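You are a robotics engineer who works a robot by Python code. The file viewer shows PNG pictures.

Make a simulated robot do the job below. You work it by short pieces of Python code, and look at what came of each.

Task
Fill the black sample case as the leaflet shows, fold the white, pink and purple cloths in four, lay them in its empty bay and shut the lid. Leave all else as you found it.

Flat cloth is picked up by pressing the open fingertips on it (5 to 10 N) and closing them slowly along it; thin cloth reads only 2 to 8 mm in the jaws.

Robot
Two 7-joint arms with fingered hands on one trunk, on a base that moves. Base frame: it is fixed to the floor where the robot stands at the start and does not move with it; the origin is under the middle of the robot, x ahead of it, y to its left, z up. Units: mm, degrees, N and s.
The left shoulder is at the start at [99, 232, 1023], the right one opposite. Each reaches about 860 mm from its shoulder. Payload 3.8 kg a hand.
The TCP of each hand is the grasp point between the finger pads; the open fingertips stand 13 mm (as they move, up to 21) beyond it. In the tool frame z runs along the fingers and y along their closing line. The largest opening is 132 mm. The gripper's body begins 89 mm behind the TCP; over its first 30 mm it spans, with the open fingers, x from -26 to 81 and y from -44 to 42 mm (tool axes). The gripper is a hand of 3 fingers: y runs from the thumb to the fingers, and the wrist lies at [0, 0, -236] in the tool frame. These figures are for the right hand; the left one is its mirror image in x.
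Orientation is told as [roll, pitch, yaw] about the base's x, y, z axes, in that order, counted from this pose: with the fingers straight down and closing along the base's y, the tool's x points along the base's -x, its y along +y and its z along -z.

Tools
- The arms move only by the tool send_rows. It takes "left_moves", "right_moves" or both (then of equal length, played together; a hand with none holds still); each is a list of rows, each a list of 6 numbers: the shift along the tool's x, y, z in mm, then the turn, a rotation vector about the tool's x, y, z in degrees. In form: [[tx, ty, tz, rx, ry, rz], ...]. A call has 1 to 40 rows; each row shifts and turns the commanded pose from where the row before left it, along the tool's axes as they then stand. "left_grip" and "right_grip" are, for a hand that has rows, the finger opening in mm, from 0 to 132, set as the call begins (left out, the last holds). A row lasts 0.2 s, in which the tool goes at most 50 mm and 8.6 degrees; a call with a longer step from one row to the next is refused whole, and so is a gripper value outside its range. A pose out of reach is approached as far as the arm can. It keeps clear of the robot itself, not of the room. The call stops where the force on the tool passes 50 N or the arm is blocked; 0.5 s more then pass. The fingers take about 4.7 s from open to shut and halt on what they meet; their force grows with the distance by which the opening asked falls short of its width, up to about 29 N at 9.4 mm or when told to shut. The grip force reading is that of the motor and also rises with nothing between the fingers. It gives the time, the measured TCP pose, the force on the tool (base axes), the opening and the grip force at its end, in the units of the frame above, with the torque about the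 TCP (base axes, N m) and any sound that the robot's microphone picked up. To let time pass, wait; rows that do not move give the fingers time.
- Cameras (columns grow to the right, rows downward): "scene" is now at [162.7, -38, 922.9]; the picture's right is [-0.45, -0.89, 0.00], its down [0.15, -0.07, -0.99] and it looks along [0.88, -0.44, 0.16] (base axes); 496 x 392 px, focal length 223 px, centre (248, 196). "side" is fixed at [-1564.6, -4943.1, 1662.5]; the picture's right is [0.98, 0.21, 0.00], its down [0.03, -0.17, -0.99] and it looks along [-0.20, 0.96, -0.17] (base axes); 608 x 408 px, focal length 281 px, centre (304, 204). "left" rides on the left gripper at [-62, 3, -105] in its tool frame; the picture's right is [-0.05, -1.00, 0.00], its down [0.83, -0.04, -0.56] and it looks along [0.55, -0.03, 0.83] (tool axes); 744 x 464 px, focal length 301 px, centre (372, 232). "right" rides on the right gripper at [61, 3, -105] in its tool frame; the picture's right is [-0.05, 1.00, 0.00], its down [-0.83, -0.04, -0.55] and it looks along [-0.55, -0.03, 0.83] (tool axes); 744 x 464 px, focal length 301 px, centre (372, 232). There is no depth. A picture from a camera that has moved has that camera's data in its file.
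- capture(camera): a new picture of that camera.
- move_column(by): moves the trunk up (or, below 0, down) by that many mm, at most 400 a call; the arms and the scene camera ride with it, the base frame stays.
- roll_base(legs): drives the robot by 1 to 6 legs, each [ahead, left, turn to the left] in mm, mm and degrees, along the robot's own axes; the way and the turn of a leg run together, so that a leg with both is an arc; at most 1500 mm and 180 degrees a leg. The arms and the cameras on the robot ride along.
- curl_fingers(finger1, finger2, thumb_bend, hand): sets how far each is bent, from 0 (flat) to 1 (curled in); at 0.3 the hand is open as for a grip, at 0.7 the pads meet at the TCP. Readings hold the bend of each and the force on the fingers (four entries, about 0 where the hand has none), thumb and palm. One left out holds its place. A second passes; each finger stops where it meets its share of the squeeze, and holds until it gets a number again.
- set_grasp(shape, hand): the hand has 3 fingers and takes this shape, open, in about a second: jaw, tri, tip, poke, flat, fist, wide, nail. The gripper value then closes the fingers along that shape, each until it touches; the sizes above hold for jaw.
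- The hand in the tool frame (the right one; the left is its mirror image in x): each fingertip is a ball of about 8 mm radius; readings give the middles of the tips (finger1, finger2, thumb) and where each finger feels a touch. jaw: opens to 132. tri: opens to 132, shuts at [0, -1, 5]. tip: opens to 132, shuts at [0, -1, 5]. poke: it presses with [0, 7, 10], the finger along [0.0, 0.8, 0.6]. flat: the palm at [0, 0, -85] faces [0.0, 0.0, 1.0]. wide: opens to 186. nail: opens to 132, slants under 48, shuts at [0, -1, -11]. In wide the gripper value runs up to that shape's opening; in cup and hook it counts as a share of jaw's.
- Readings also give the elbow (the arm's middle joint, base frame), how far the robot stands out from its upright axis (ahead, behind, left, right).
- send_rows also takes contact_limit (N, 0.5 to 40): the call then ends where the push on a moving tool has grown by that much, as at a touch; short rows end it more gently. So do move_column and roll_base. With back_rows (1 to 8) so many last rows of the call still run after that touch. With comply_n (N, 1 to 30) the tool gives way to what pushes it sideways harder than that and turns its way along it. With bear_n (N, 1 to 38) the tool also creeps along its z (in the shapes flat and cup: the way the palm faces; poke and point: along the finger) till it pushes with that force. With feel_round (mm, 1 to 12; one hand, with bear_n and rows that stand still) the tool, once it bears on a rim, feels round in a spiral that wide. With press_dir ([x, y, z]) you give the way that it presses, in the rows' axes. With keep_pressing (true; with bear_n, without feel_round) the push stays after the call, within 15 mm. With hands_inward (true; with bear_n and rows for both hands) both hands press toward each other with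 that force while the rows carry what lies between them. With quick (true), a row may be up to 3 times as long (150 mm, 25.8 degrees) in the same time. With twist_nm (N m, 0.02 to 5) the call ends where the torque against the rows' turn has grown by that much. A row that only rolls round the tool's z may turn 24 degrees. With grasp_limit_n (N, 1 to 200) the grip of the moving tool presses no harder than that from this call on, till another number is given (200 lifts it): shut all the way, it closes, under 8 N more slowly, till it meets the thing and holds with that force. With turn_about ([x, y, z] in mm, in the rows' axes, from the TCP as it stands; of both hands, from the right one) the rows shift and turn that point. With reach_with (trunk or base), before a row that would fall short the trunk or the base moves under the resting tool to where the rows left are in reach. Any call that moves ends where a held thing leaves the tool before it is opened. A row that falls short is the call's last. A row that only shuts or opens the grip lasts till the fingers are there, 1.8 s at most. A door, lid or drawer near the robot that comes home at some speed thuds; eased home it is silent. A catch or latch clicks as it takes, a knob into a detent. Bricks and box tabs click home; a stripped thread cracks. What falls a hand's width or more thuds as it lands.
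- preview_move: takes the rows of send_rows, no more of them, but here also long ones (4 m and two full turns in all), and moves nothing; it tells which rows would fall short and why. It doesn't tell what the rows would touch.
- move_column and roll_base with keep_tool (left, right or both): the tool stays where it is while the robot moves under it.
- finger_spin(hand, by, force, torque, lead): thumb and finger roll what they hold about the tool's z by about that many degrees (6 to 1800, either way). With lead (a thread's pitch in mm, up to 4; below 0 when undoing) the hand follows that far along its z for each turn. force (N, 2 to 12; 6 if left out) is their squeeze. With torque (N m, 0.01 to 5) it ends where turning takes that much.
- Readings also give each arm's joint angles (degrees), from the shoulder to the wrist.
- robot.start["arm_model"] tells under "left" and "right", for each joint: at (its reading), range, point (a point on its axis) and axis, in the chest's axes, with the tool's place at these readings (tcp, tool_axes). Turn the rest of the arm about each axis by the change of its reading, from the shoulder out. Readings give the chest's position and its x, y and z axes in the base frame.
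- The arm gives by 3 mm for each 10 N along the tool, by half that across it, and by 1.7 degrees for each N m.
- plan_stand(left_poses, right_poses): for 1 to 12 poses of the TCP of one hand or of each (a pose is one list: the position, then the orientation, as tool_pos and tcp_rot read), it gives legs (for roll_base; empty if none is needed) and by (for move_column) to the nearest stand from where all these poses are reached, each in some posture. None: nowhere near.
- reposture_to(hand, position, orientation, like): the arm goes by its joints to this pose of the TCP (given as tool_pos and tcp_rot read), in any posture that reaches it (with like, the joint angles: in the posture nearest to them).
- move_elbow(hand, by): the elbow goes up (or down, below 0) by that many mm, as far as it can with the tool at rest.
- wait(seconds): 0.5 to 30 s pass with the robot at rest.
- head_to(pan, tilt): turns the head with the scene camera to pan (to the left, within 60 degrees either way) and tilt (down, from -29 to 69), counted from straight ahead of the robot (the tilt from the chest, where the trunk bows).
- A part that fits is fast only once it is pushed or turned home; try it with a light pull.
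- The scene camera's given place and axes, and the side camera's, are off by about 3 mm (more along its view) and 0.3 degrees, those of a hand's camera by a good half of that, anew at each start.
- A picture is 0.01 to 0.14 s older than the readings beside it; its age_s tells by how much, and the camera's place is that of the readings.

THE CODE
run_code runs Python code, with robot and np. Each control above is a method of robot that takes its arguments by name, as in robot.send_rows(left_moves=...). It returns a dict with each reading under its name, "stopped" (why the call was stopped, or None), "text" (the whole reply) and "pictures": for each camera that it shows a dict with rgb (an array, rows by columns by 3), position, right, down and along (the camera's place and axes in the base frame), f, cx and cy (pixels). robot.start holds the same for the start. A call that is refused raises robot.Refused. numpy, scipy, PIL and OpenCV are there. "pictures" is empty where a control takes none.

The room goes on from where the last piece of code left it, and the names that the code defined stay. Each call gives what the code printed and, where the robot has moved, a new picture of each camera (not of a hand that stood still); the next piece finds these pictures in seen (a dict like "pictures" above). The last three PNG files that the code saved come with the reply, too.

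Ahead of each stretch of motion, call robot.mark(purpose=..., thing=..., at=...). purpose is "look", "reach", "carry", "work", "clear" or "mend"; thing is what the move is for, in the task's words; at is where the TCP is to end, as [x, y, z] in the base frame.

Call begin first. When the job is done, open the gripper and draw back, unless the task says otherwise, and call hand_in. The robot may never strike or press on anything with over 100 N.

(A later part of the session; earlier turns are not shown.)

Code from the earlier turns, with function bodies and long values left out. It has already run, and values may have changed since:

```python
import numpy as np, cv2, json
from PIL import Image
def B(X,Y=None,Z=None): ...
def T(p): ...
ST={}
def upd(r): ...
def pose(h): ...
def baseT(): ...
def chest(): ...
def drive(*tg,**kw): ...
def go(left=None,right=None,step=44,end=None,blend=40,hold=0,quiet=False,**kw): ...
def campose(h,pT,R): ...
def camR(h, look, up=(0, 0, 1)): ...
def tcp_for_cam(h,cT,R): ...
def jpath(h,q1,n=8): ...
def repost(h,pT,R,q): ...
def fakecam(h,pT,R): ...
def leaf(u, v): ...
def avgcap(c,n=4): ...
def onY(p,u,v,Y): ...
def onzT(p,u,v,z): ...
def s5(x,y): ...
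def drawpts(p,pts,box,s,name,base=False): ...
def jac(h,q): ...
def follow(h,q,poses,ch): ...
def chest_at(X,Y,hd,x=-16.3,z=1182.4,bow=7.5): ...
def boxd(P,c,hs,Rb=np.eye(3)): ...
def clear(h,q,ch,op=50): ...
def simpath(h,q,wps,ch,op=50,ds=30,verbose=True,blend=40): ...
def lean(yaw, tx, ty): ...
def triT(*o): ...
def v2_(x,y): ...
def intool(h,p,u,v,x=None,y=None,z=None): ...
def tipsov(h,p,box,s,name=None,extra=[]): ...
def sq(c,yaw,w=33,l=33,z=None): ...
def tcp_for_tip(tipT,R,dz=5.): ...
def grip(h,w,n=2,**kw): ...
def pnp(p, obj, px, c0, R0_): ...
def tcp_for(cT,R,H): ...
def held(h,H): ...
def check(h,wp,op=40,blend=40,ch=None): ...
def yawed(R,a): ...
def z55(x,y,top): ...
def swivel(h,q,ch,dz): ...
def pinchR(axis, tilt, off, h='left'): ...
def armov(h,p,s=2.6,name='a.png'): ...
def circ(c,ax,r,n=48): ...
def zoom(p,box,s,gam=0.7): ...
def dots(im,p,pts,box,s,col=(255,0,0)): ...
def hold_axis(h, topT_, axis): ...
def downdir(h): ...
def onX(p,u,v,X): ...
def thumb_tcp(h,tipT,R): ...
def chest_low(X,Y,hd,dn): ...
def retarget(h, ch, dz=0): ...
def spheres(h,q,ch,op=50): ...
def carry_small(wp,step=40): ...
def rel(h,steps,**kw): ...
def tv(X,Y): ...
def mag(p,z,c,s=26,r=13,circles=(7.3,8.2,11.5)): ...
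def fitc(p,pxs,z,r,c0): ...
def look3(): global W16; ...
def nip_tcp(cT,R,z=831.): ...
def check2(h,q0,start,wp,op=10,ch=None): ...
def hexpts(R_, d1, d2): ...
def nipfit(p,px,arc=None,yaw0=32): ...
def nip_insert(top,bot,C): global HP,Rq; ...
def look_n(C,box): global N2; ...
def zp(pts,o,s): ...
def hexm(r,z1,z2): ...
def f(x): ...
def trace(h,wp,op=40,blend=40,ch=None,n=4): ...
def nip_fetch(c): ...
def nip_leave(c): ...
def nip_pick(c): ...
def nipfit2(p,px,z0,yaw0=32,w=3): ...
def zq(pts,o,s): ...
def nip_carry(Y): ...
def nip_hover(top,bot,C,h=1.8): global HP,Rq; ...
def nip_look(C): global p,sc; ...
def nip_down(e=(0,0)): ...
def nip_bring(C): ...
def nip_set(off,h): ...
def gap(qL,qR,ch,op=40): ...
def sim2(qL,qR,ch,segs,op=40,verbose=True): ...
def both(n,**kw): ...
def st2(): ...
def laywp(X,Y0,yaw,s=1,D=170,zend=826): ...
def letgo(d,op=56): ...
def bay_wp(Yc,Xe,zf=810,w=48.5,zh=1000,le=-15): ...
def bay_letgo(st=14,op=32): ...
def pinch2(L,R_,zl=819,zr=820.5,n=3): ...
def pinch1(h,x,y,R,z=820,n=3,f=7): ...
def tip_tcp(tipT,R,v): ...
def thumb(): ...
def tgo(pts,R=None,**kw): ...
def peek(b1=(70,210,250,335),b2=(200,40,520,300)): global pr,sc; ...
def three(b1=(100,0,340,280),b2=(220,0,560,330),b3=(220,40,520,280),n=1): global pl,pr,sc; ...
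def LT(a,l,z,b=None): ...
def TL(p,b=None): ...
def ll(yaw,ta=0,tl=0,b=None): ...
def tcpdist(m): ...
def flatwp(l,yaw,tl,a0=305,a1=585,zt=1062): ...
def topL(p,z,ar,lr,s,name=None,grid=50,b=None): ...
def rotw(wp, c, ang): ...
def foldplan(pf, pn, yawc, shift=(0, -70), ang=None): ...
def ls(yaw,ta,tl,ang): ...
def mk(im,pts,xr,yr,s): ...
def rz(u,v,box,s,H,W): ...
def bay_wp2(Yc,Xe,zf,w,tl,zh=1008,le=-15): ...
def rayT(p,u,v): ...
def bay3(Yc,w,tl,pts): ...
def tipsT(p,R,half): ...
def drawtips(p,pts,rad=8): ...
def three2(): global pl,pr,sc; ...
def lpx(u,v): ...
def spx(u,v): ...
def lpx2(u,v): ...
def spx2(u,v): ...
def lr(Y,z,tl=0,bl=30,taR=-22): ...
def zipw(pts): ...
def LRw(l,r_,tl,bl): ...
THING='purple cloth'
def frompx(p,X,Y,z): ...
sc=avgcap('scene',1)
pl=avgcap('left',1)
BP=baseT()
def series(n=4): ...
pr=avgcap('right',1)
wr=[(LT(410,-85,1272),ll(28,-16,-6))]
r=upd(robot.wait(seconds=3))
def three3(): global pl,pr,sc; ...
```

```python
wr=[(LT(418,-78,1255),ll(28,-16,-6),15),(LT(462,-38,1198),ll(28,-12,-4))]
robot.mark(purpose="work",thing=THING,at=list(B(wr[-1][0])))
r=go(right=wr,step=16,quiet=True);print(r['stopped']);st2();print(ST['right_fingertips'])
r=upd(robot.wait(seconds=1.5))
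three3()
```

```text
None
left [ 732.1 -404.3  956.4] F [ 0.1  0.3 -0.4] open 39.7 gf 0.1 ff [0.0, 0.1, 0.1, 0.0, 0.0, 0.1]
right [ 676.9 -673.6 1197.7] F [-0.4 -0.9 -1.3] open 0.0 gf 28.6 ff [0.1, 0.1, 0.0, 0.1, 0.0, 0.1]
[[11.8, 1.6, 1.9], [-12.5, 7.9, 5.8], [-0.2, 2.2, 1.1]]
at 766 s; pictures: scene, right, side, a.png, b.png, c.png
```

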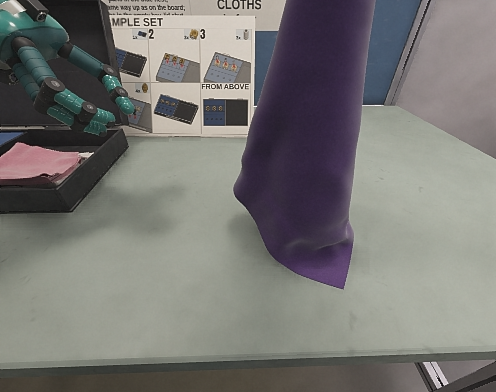

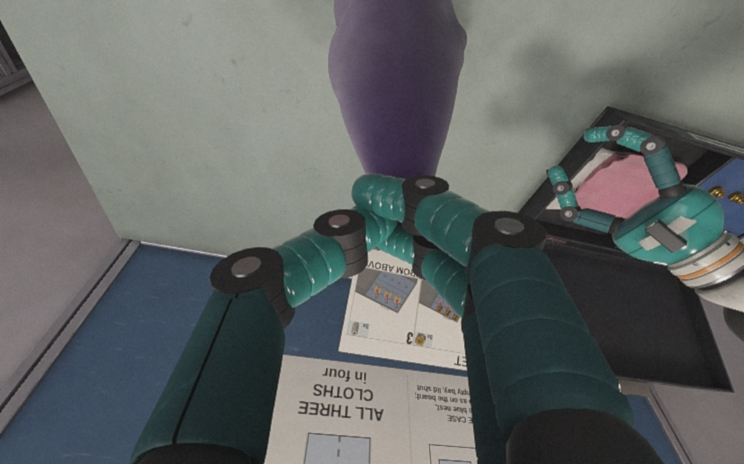

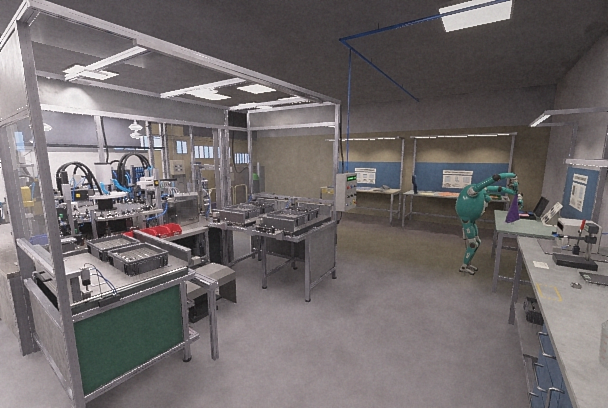

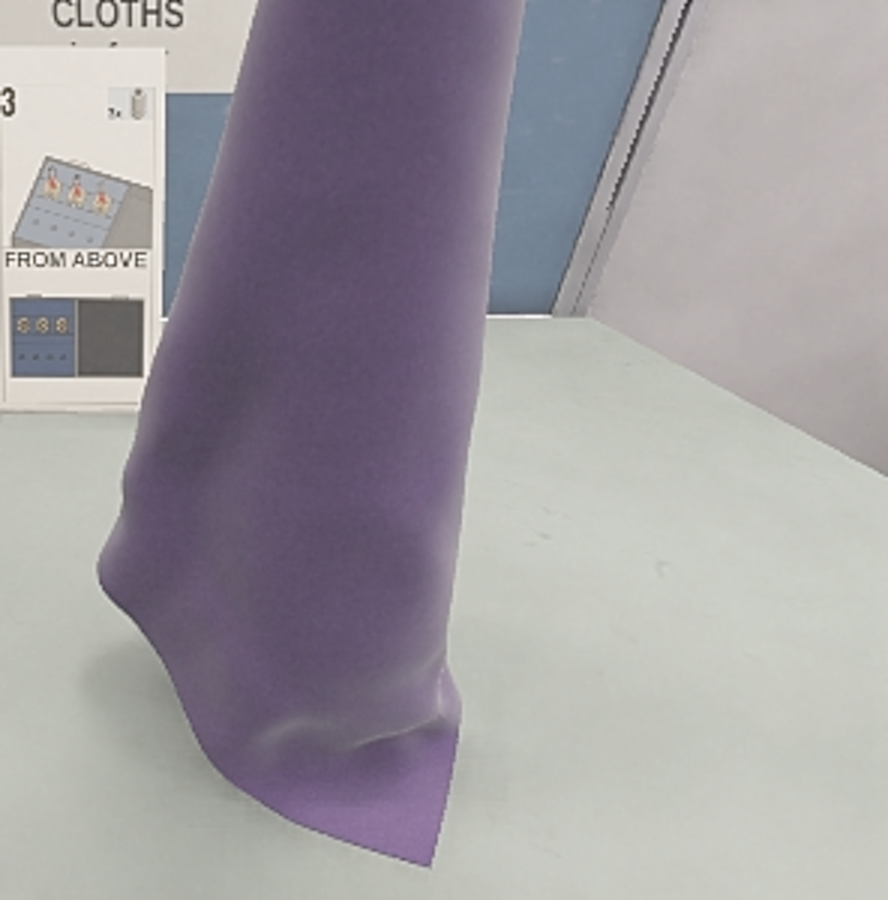

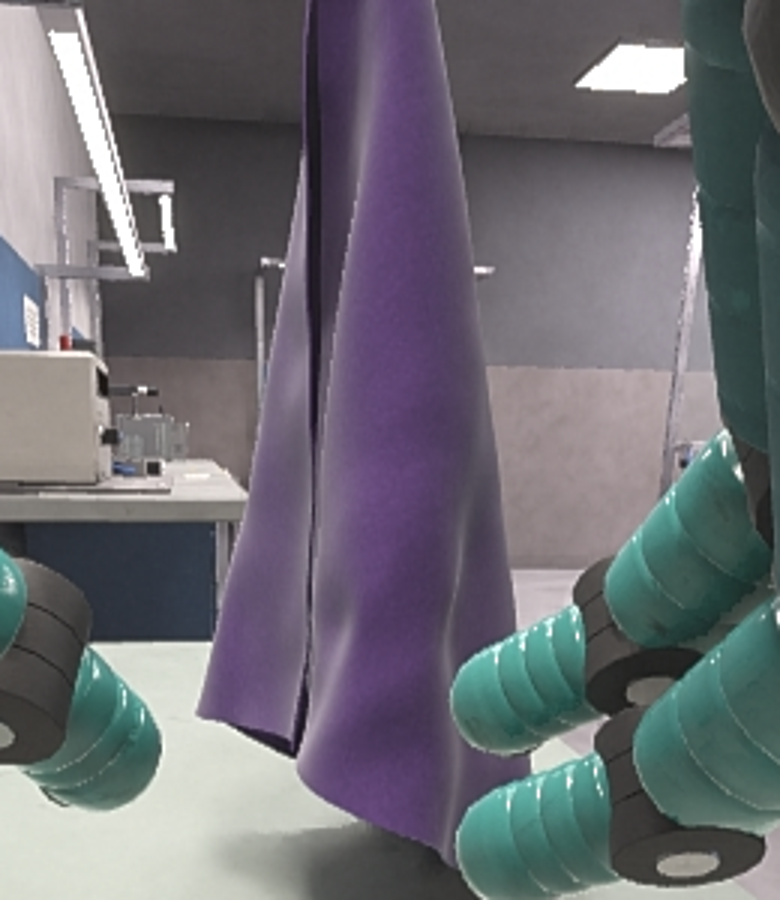

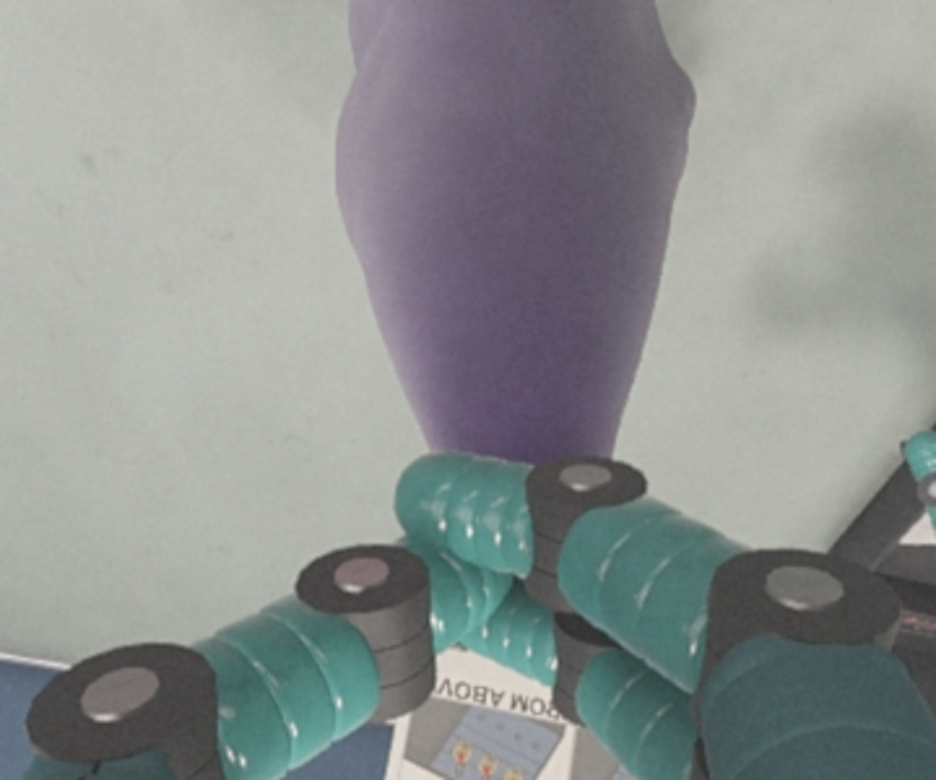

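```python
wr=[(LT(468,-34,1186),ll(135,-12,-6))]
robot.mark(purpose="work",thing=THING,at=list(B(wr[-1][0])))
r=go(right=wr,step=20,quiet=True);print(r['stopped']);st2();print(ST['right_fingertips'])
r=upd(robot.wait(seconds=1.5))
three3()
```

```text
None
left [ 732.2 -404.3  956.4] F [0.2 0.7 0.1] open 39.7 gf 0.0 ff [0.0, 0.0, 0.0, 0.0, 0.1, 0.1]
right [ 683.5 -670.9 1186.7] F [ 0.1 -1.3 -1.3] open 0.0 gf 29.3 ff [0.0, 0.0, 0.0, 0.0, 0.0, 0.1]
[[11.8, 1.6, 1.9], [-11.7, 5.3, 5.1], [-0.2, 2.2, 1.1]]
at 775 s; pictures: scene, right, side, a.png, b.png, c.png
```

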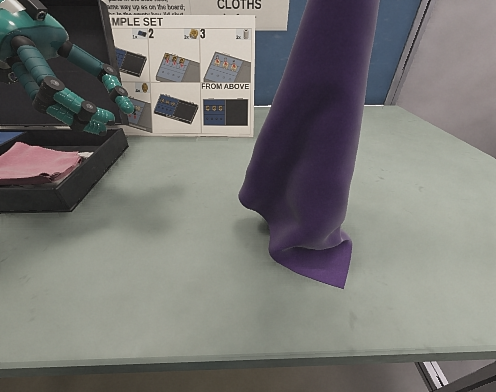

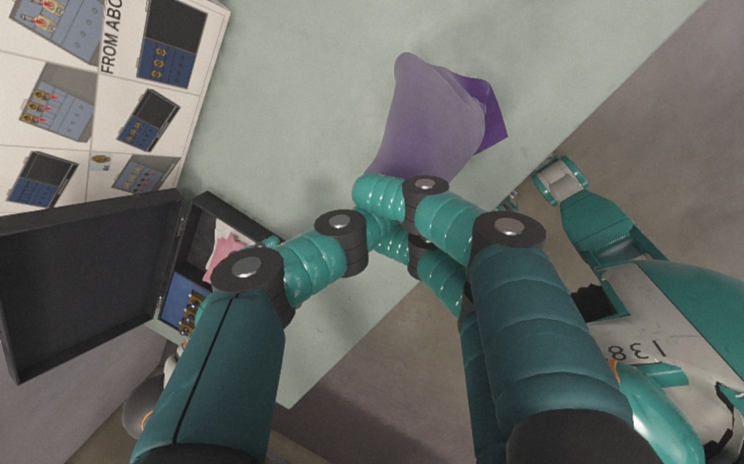

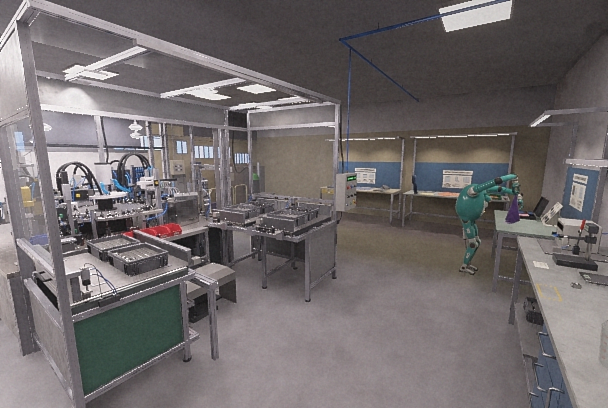

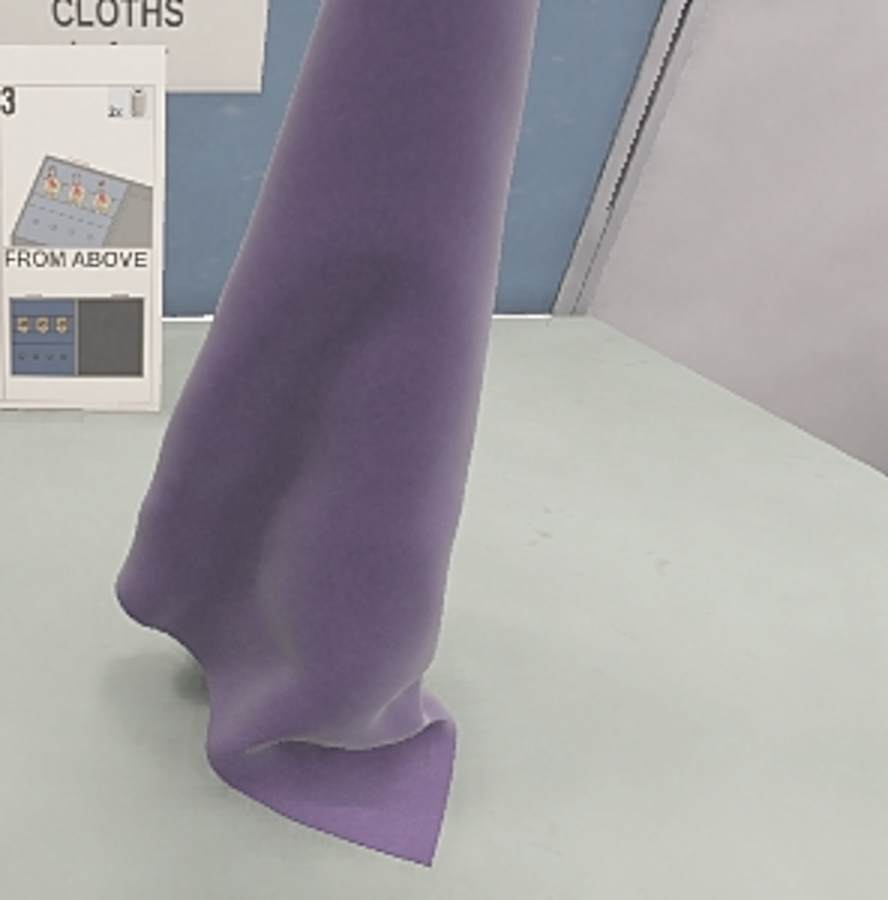

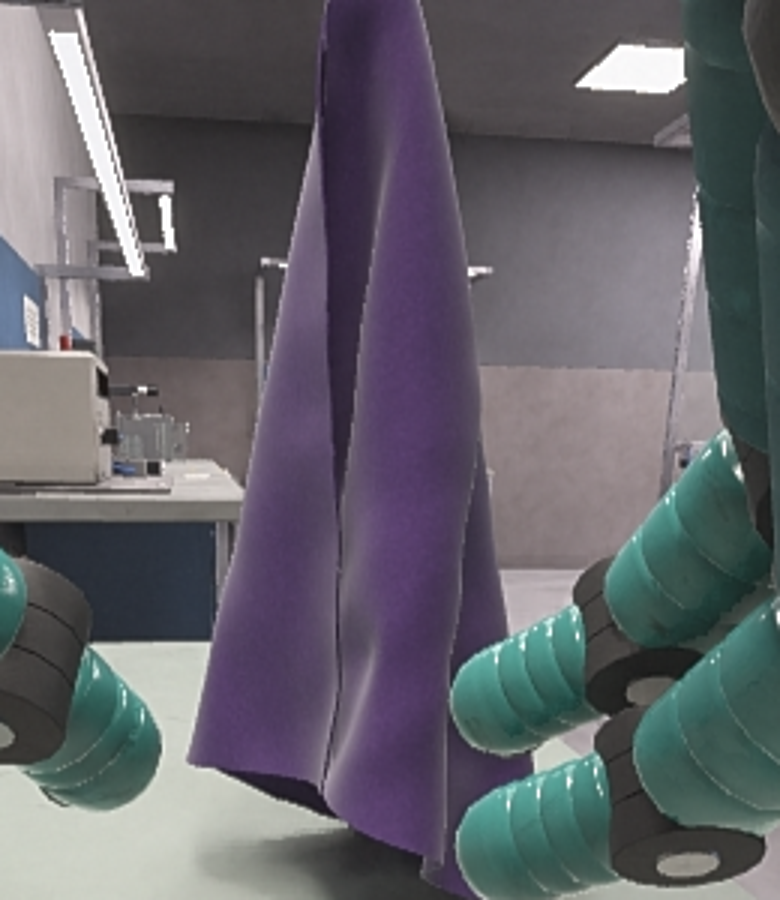

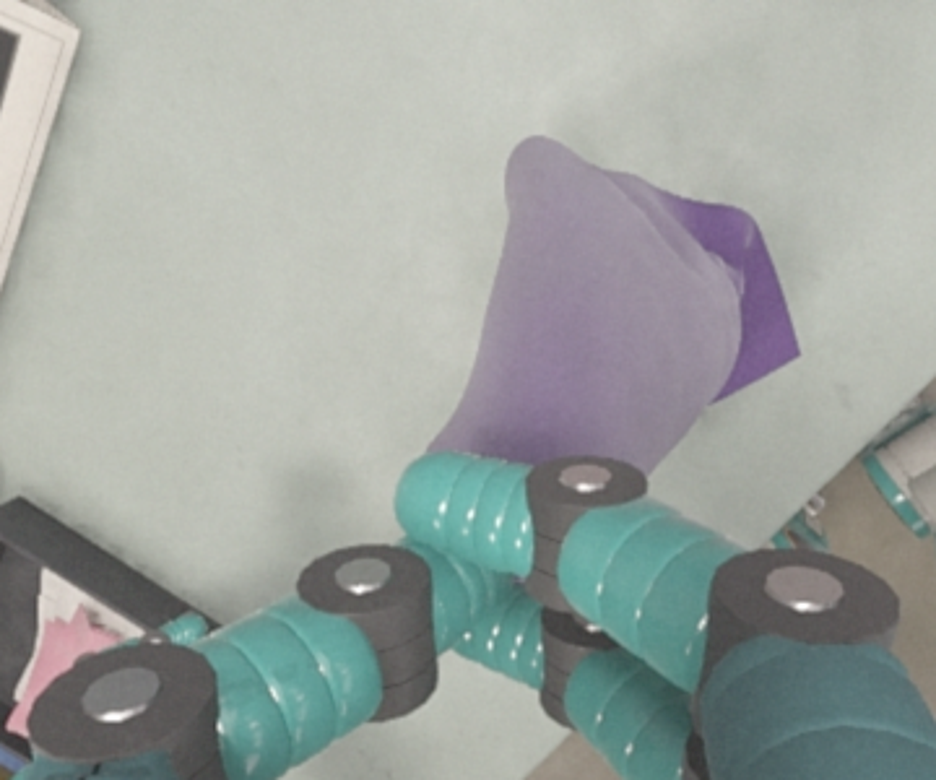

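```python
plA=avgcap('left',2)
wl=[(LT(462,135,1005),ls(90,0,62,BP[2]+10))]
sim2(ST['left_joint angles'],ST['right_joint angles'],chest(),[(wl,None)],40)
robot.mark(purpose="reach",thing=THING,at=list(B(LT(478,0,890))))
r=go(left=wl,step=30,end=14,left_grip=36,quiet=True);print(r['stopped']);st2()
pl=avgcap('left',3)
Image.fromarray(zoom(pl,(230,0,530,464),2,0.7)).rotate(180).save('b.png')
Image.fromarray(zoom(plA,(300,150,480,464),3,0.7)).rotate(180).save('a.png')
print(TL(T(pl['position'])),TL(T(plA['position'])))
```

```text
gap (211, 'fing', 'fing')
   l err 0 mg 39 (126, 'rwall', 'cam') q [ 57  75 -56 105 -41  42  22] elb [ 503  -81 1158]
   r err 0 mg 26 (319, 'leaflet', 'fing') q [119  48 -77  90 -71  89  25] elb [ 463 -925 1362]
None
left [ 707.9 -503.6 1012.7] F [ 0.1  0.1 -0.3] open 36.3 gf 0.0 ff [0.0, 0.0, 0.1, 0.0, 0.0, 0.1]
right [ 683.4 -670.9 1186.3] F [-0.2 -1.6 -1. ] open 0.0 gf 29.2 ff [0.0, 0.0, 0.0, 0.1, 0.1, 0.1]
[ 437.7  253.5 1007.1] [463.3 350.9 996.3]
at 777 s; pictures: scene, left, side, b.png, a.png
```

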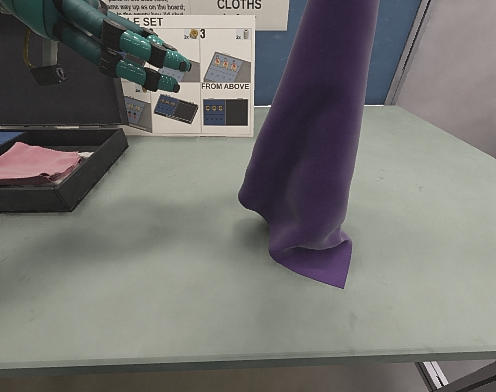

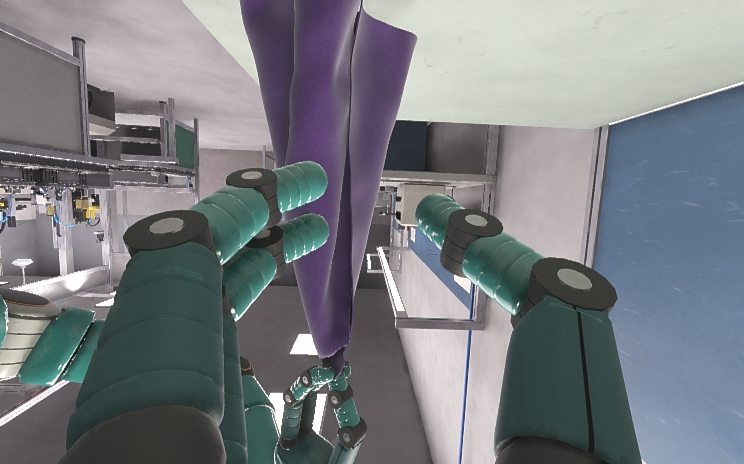

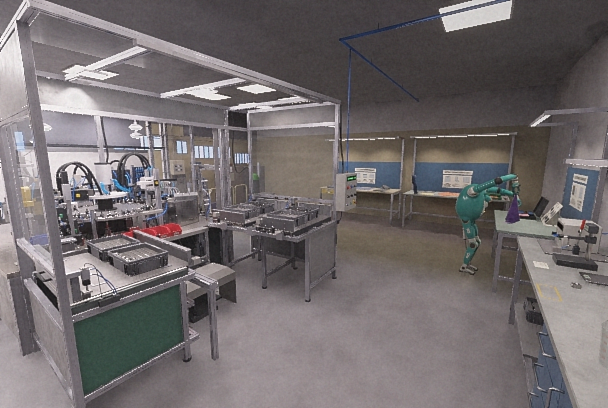

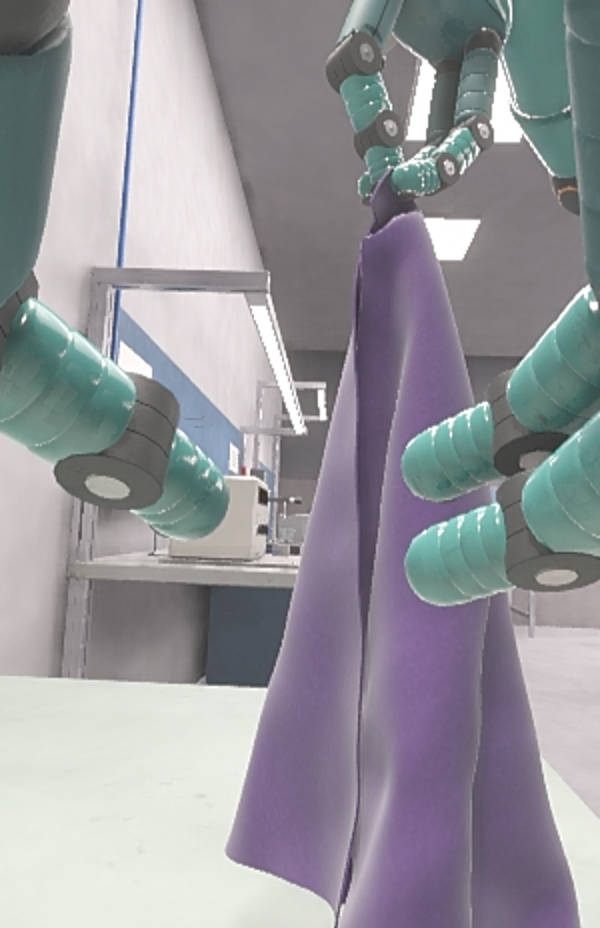

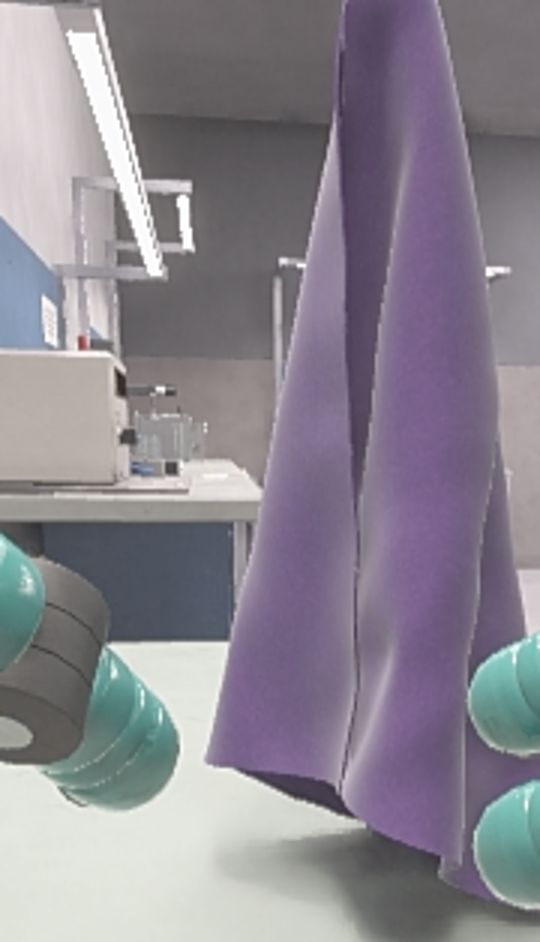

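```python
def pB(u,v): return (530-u/2,464-v/2)
def pA(u,v): return (480-u/3,464-v/3)
for nm,b,a in[('fold',(226,856),(207,763)),('corner',(334,908),(340,787)),('edge top',(359,255),(343,20))]:
    X,e=triT((pl,)+pB(*b),(plA,)+pA(*a));print(nm,TL(X).round(),e,np.linalg.norm(X-T(pose('right')[0])).round())
Image.fromarray(zoom(pl,(320,0,440,130),7,0.6)).rotate(180).save('b.png')
Image.fromarray(zoom(plA,(335,170,425,267),9,0.6)).rotate(180).save('a.png')
```

```text
fold [533. -33. 850.] [0.6, 0.6] 342.0
corner [473.   8. 859.] [1.7, 1.7] 330.0
edge top [ 477.  -20. 1136.] [0.3, 0.3] 54.0
at 777 s; pictures: b.png, a.png
```

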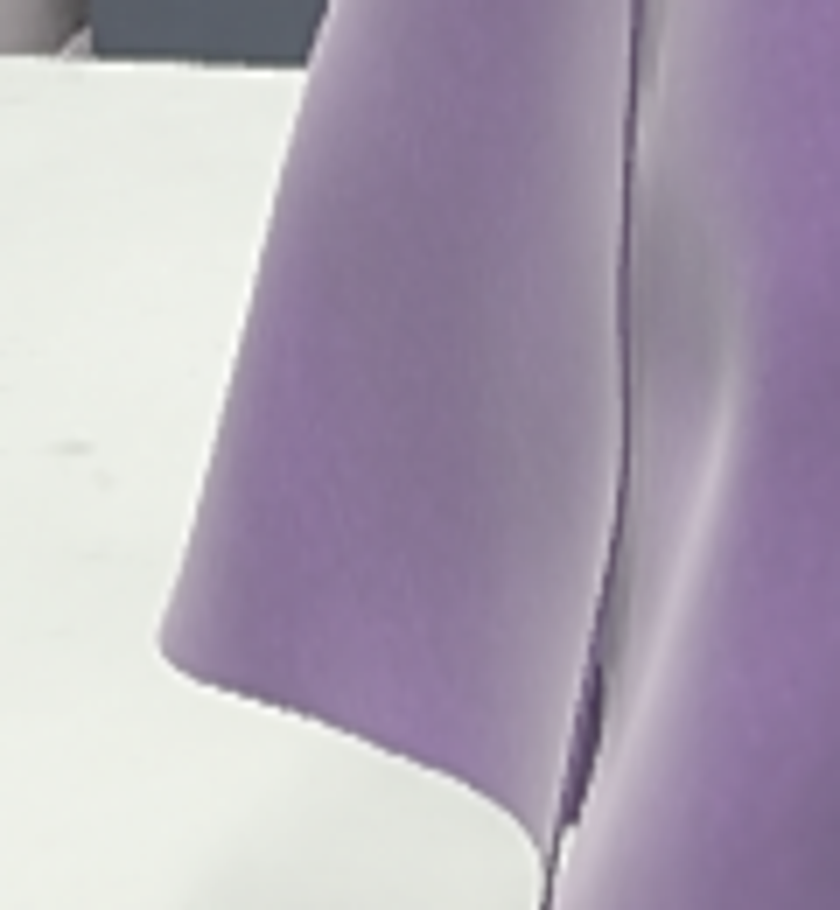

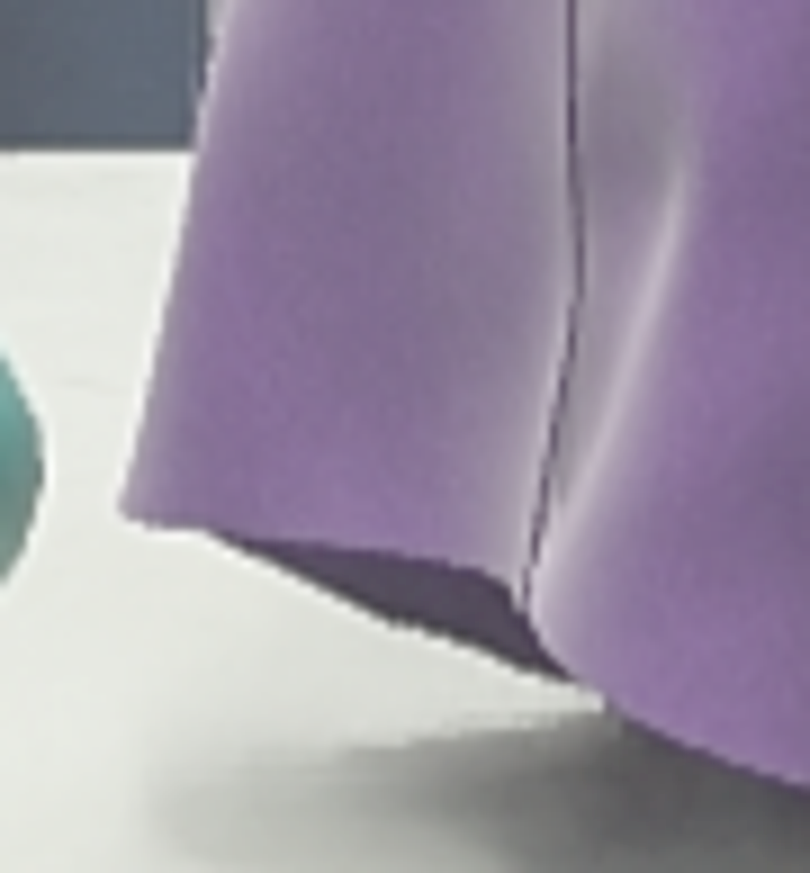

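```python
plB=pl
Rg=ll(90,0,67);zd=T(Rg[:,2]);pg=LT(480,-5,884)
wl=[(pg-zd*70,Rg)]
sim2(ST['left_joint angles'],ST['right_joint angles'],chest(),[(wl,None),([(pg,Rg)],None)],40)
r=go(left=wl,step=24,end=12,left_grip=30,quiet=True);print(r['stopped']);st2();print(ST['right_fingertips'])
pl=avgcap('left',3);sc=avgcap('scene',2)
Image.fromarray(zoom(pl,(250,60,500,340),3.4,0.7)).rotate(180).save('b.png')
Image.fromarray(zoom(sc,(150,120,330,260),5,0.6)).save('a.png')
```

```text
gap (210, 'fing', 'fing')
   l err 0 mg 41 (76, 'table', 'cam') q [ 54  52 -58  85 -42  49   6] elb [ 542 -161 1067]
   r err 0 mg 26 (319, 'leaflet', 'fing') q [119  48 -77  90 -71  89  25] elb [ 463 -925 1362]
gap (243, 'palm', 'fing')
   l err 0 mg 60 (49, 'table', 'cam') q [ 56  44 -62  82 -46  43   8] elb [ 556 -204 1047]
   r err 0 mg 26 (319, 'leaflet', 'fing') q [119  48 -77  90 -71  89  25] elb [ 463 -925 1362]
None
left [ 712.6 -580.4  911.7] F [ 0.   0.4 -0.5] open 30.7 gf 0.0 ff [0.0, 0.0, 0.1, 0.0, 0.0, 0.0]
right [ 683.4 -670.9 1186.4] F [ 0.  -1.5 -1.2] open 0.0 gf 28.8 ff [0.0, 0.1, 0.1, 0.0, 0.1, 0.0]
[[11.8, 1.6, 1.9], [-11.7, 5.3, 5.1], [-0.2, 2.2, 1.1]]
at 779 s; pictures: scene, left, side, b.png, a.png
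```

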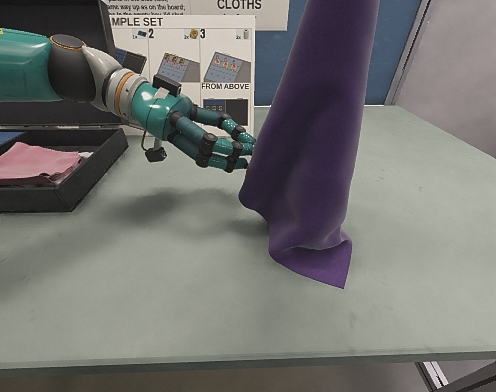

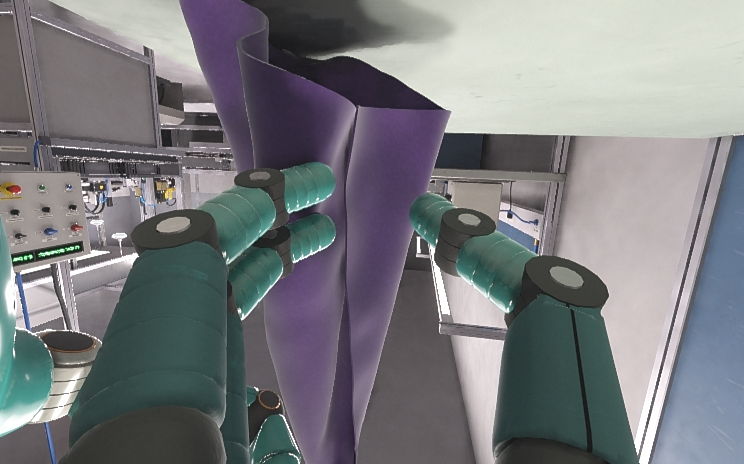

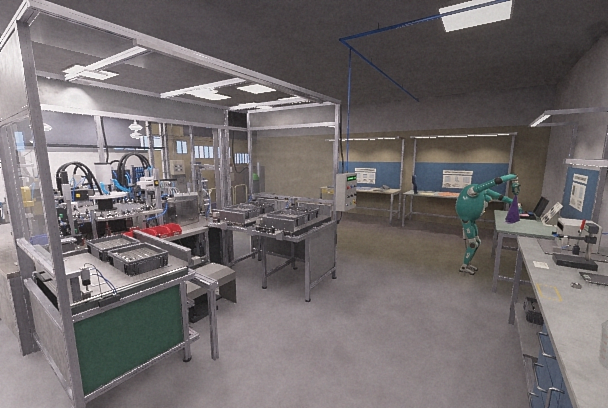

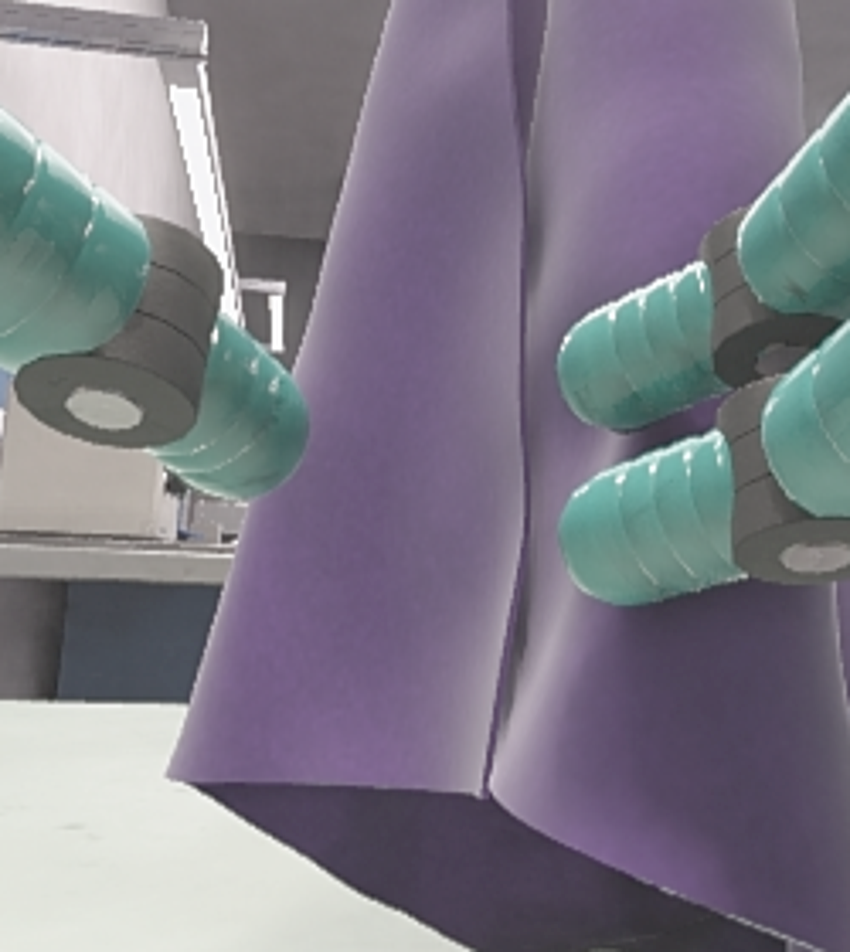

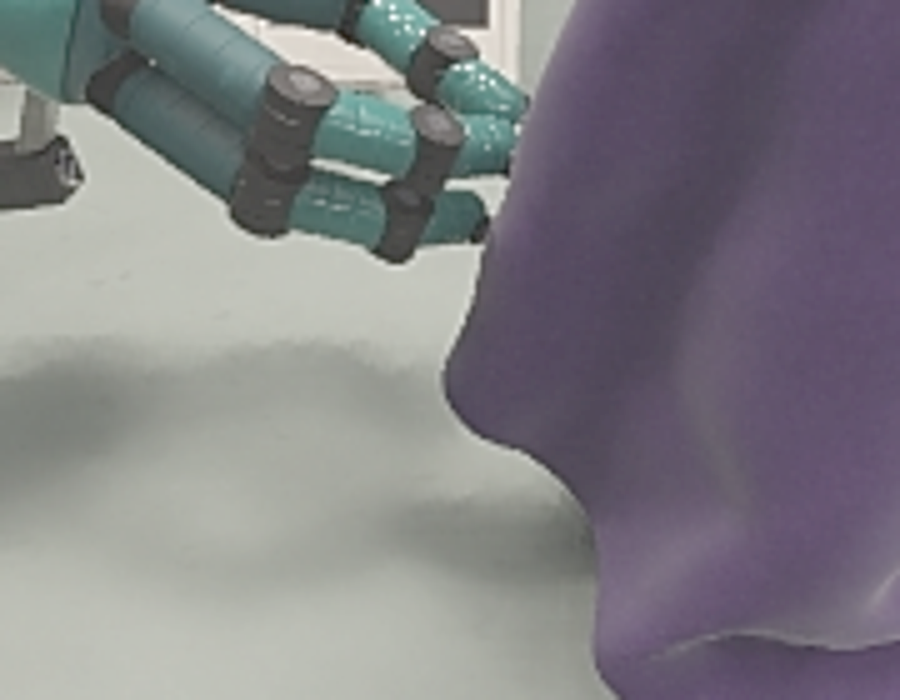

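```python
print(BP)
pl2=avgcap('left',4); ps2=avgcap('scene',4)
from PIL import Image
Image.fromarray(np.clip(pl2['rgb'],0,255).astype(np.uint8)).save('a.png')
Image.fromarray(np.clip(ps2['rgb'],0,255).astype(np.uint8)).resize((992,784)).save('b.png')
```

```text
[ 229.1 -555.   -10.1]
at 779 s; pictures: a.png, b.png
```

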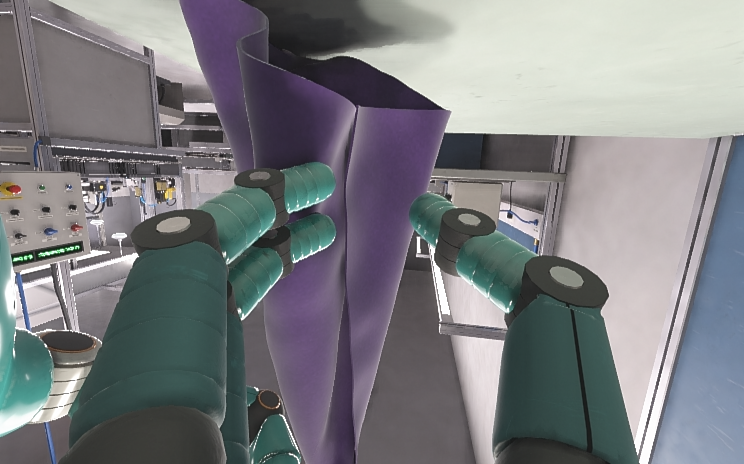

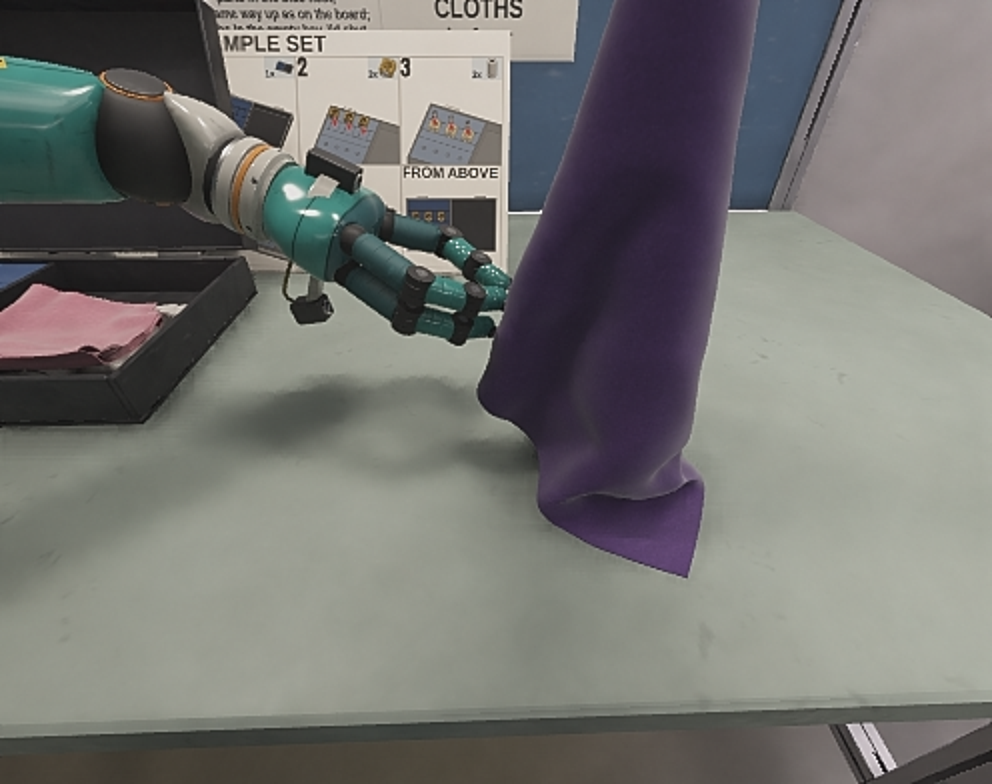

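```python
Image.fromarray(zoom(pl2,(220,20,480,280),4,0.6)).save('a.png')
Image.fromarray(zoom(plB,(230,0,490,260),4,0.6)).save('b.png')
print(TL(T(pl2['position'])),TL(T(plB['position'])))
print(TL(T(pose('left')[0])),TL(T(pose('right')[0])))
st2()
X,e=triT((pl2,357.5,105),(plB,363,3));print(TL(X),e)
```

```text
[476.5 180.1 895.3] [ 437.7  253.5 1007.1]
[480.5  59.8 911.7] [ 467.5  -34.4 1186.4]
left [ 712.6 -580.4  911.7] F [ 0.   0.4 -0.5] open 30.7 gf 0.0 ff [0.0, 0.0, 0.1, 0.0, 0.0, 0.0]
right [ 683.4 -670.9 1186.4] F [ 0.  -1.5 -1.2] open 0.0 gf 28.8 ff [0.0, 0.1, 0.1, 0.0, 0.1, 0.0]
[471.9  17.9 860.8] [0.5, 0.5]
at 779 s; pictures: a.png, b.png
```

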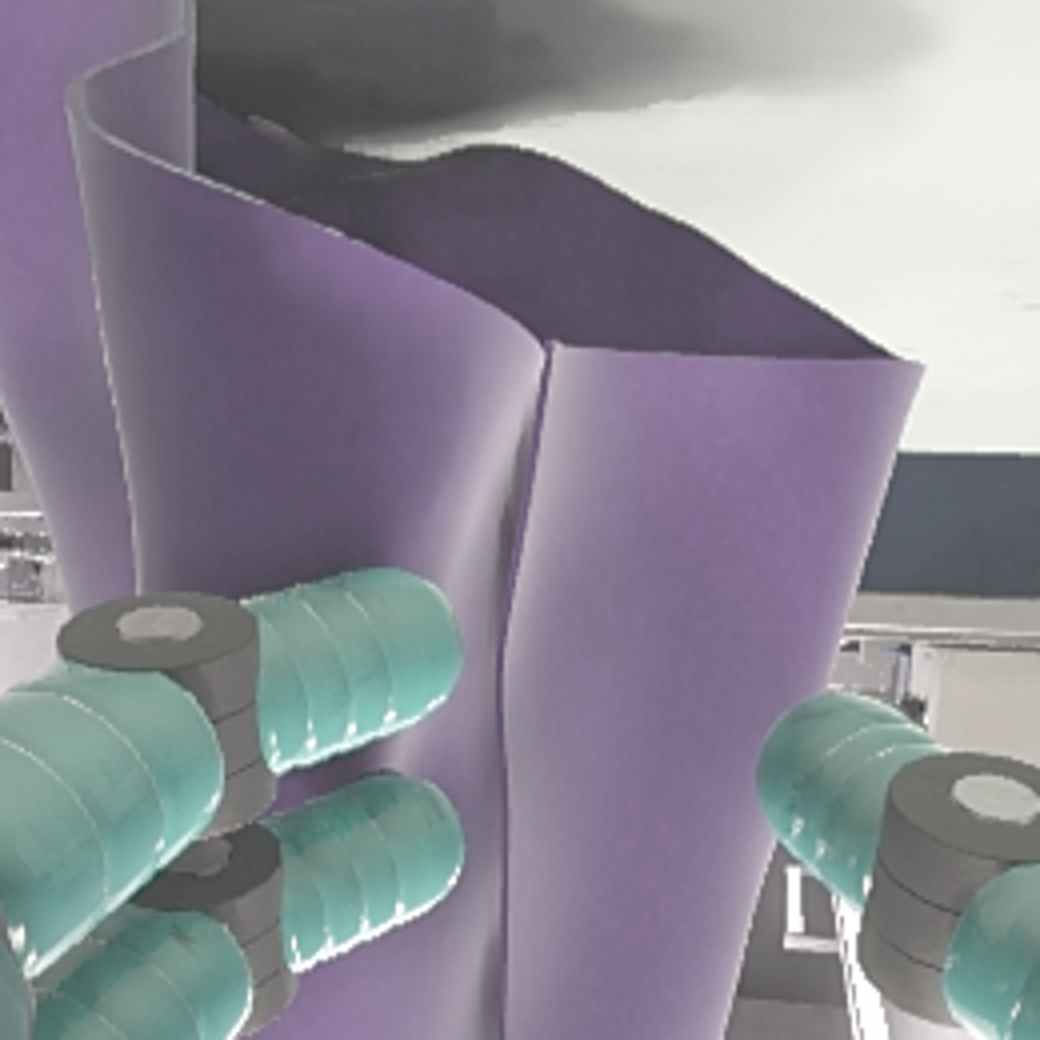

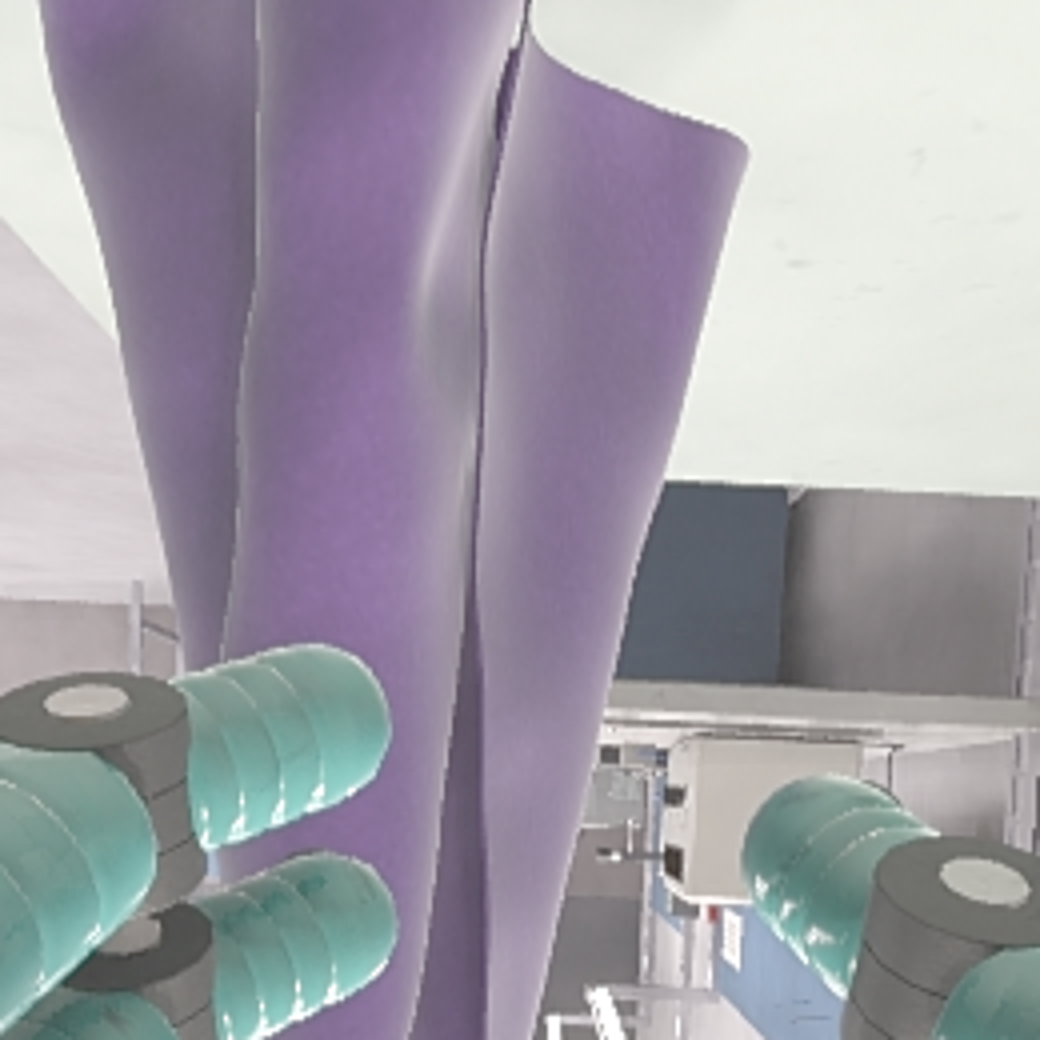

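```python
X,e=triT((pl2,358,106.2),(plB,361.7,7.5));print(TL(X),e)
# edge polylines
eB=[(230+x/4,y/4) for x,y in[(527,30),(510,120),(492,210),(485,260),(483,350),(480,450),(477,560),(483,650),(485,800),(487,1000)]]
e2=[(220+x/4,20+y/4) for x,y in[(552,345),(540,440),(522,530),(510,610),(503,690),(507,760),(506,900),(504,1030)]]
eB=np.array(eB);e2=np.array(e2)
for u,v in e2:
    best=None
    for vv in np.arange(0,250,1.):
        uu=np.interp(vv,eB[:,1],eB[:,0])
        X,e=triT((pl2,u,v),(plB,uu,vv))
        if best is None or e[0]<best[0]: best=(e[0],TL(X),vv)
    print(u,v,best)
print(zd, TL(T(pose('left')[0])+zd*50)-TL(T(pose('left')[0])))
print([TL(x) for x in tipsT(T(pose('left')[0]),pose('left')[1],23)])
```

```text
[472.   11.2 860. ] [0.5, 0.5]
358.0 106.25 (0.0, array([471.7,  16.2, 860.8]), np.float64(4.0))
355.0 130.0 (0.0, array([470.4,  13.7, 872.2]), np.float64(22.0))
350.5 152.5 (0.0, array([468.4,  15.1, 883.9]), np.float64(37.0))
347.5 172.5 (0.0, array([466.8,  10.9, 894.4]), np.float64(54.0))
345.75 192.5 (0.0, array([466.1,   9.1, 905.5]), np.float64(70.0))
346.75 210.0 (0.0, array([466.7,   4.9, 915.9]), np.float64(86.0))
346.5 245.0 (0.0, array([466.9,   3.7, 937.1]), np.float64(114.0))
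346.0 277.5 (0.1, array([467. ,   3.7, 957.6]), np.float64(140.0))
[-0.2 -0.9 -0.4] [  0.  -46.  -19.5]
[array([457.4,  50.5, 920.7]), array([457.5,  59.8, 898.6]), array([503.5,  55.3, 909.9])]
at 779 s; pictures: none, as the robot has not moved
```

```python
def match(pa,ea,pb,eb,n=200):
    eb=np.array(eb);t=np.linspace(0,len(eb)-1,n);E=np.c_[np.interp(t,range(len(eb)),eb[:,0]),np.interp(t,range(len(eb)),eb[:,1])]
    for u,v in ea:
        r=[triT((pa,u,v),(pb,uu,vv)) for uu,vv in E];i=int(np.argmin([x[1][0] for x in r]));print((u,v),TL(r[i][0]),r[i][1],E[i])
bB=[(230+x/4,y/4) for x,y in[(527,30),(540,50),(565,68),(620,95),(700,123),(735,135),(748,150)]]
b2=[(220+x/4,20+y/4) for x,y in[(552,345),(580,349),(640,352),(720,355),(800,357),(880,359),(920,364)]]
match(pl2,b2,plB,bB)
for u,v in [(220+x/4,20+y/4) for x,y in[(545,355),(520,325),(480,297),(400,262),(300,213),(190,175),(110,135),(78,100)]]:
    o,d=rayT(pl2,u,v);print([TL(o+d*(z-o[2])/d[2]) for z in(855,845)])
```

```text
(358.0, 106.25) [472.   11.3 860. ] [0.5, 0.5] [361.8   7.5]
(365.0, 107.25) [475.2   5.3 858.9] [0.0, 0.0] [364.  11.]
(380.0, 108.0) [483.8  -4.8 856.8] [0.0, 0.0] [372.4  17.5]
(400.0, 108.75) [496.4 -13.8 854.8] [0.0, 0.0] [384.8  23.6]
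(420.0, 109.25) [509.8 -20.2 853.2] [0.1, 0.1] [398.   28.3]
(440.0, 109.75) [524.  -27.  851.5] [0.0, 0.0] [410.9  32.8]
(450.0, 111.0) [532.7 -35.1 850.2] [0.0, 0.0] [416.9  37.4]
[array([469.6, -18.8, 855. ]), array([467.9, -68.2, 845. ])]
[array([466.6,   0. , 855. ]), array([464.2, -44.7, 845. ])]
[array([462.2,  14.1, 855. ]), array([458.6, -27.1, 845. ])]
[array([453.9,  28.2, 855. ]), array([448.3,  -9.5, 845. ])]
[array([445.9,  44.2, 855. ]), array([438.3,  10.5, 845. ])]
[array([437.6,  53.9, 855. ]), array([428. ,  22.6, 845. ])]
[array([433.5,  63.1, 855. ]), array([422.9,  34. , 845. ])]
[array([433.7,  70.4, 855. ]), array([423.1,  43.1, 845. ])]
at 779 s; pictures: none, as the robot has not moved
```

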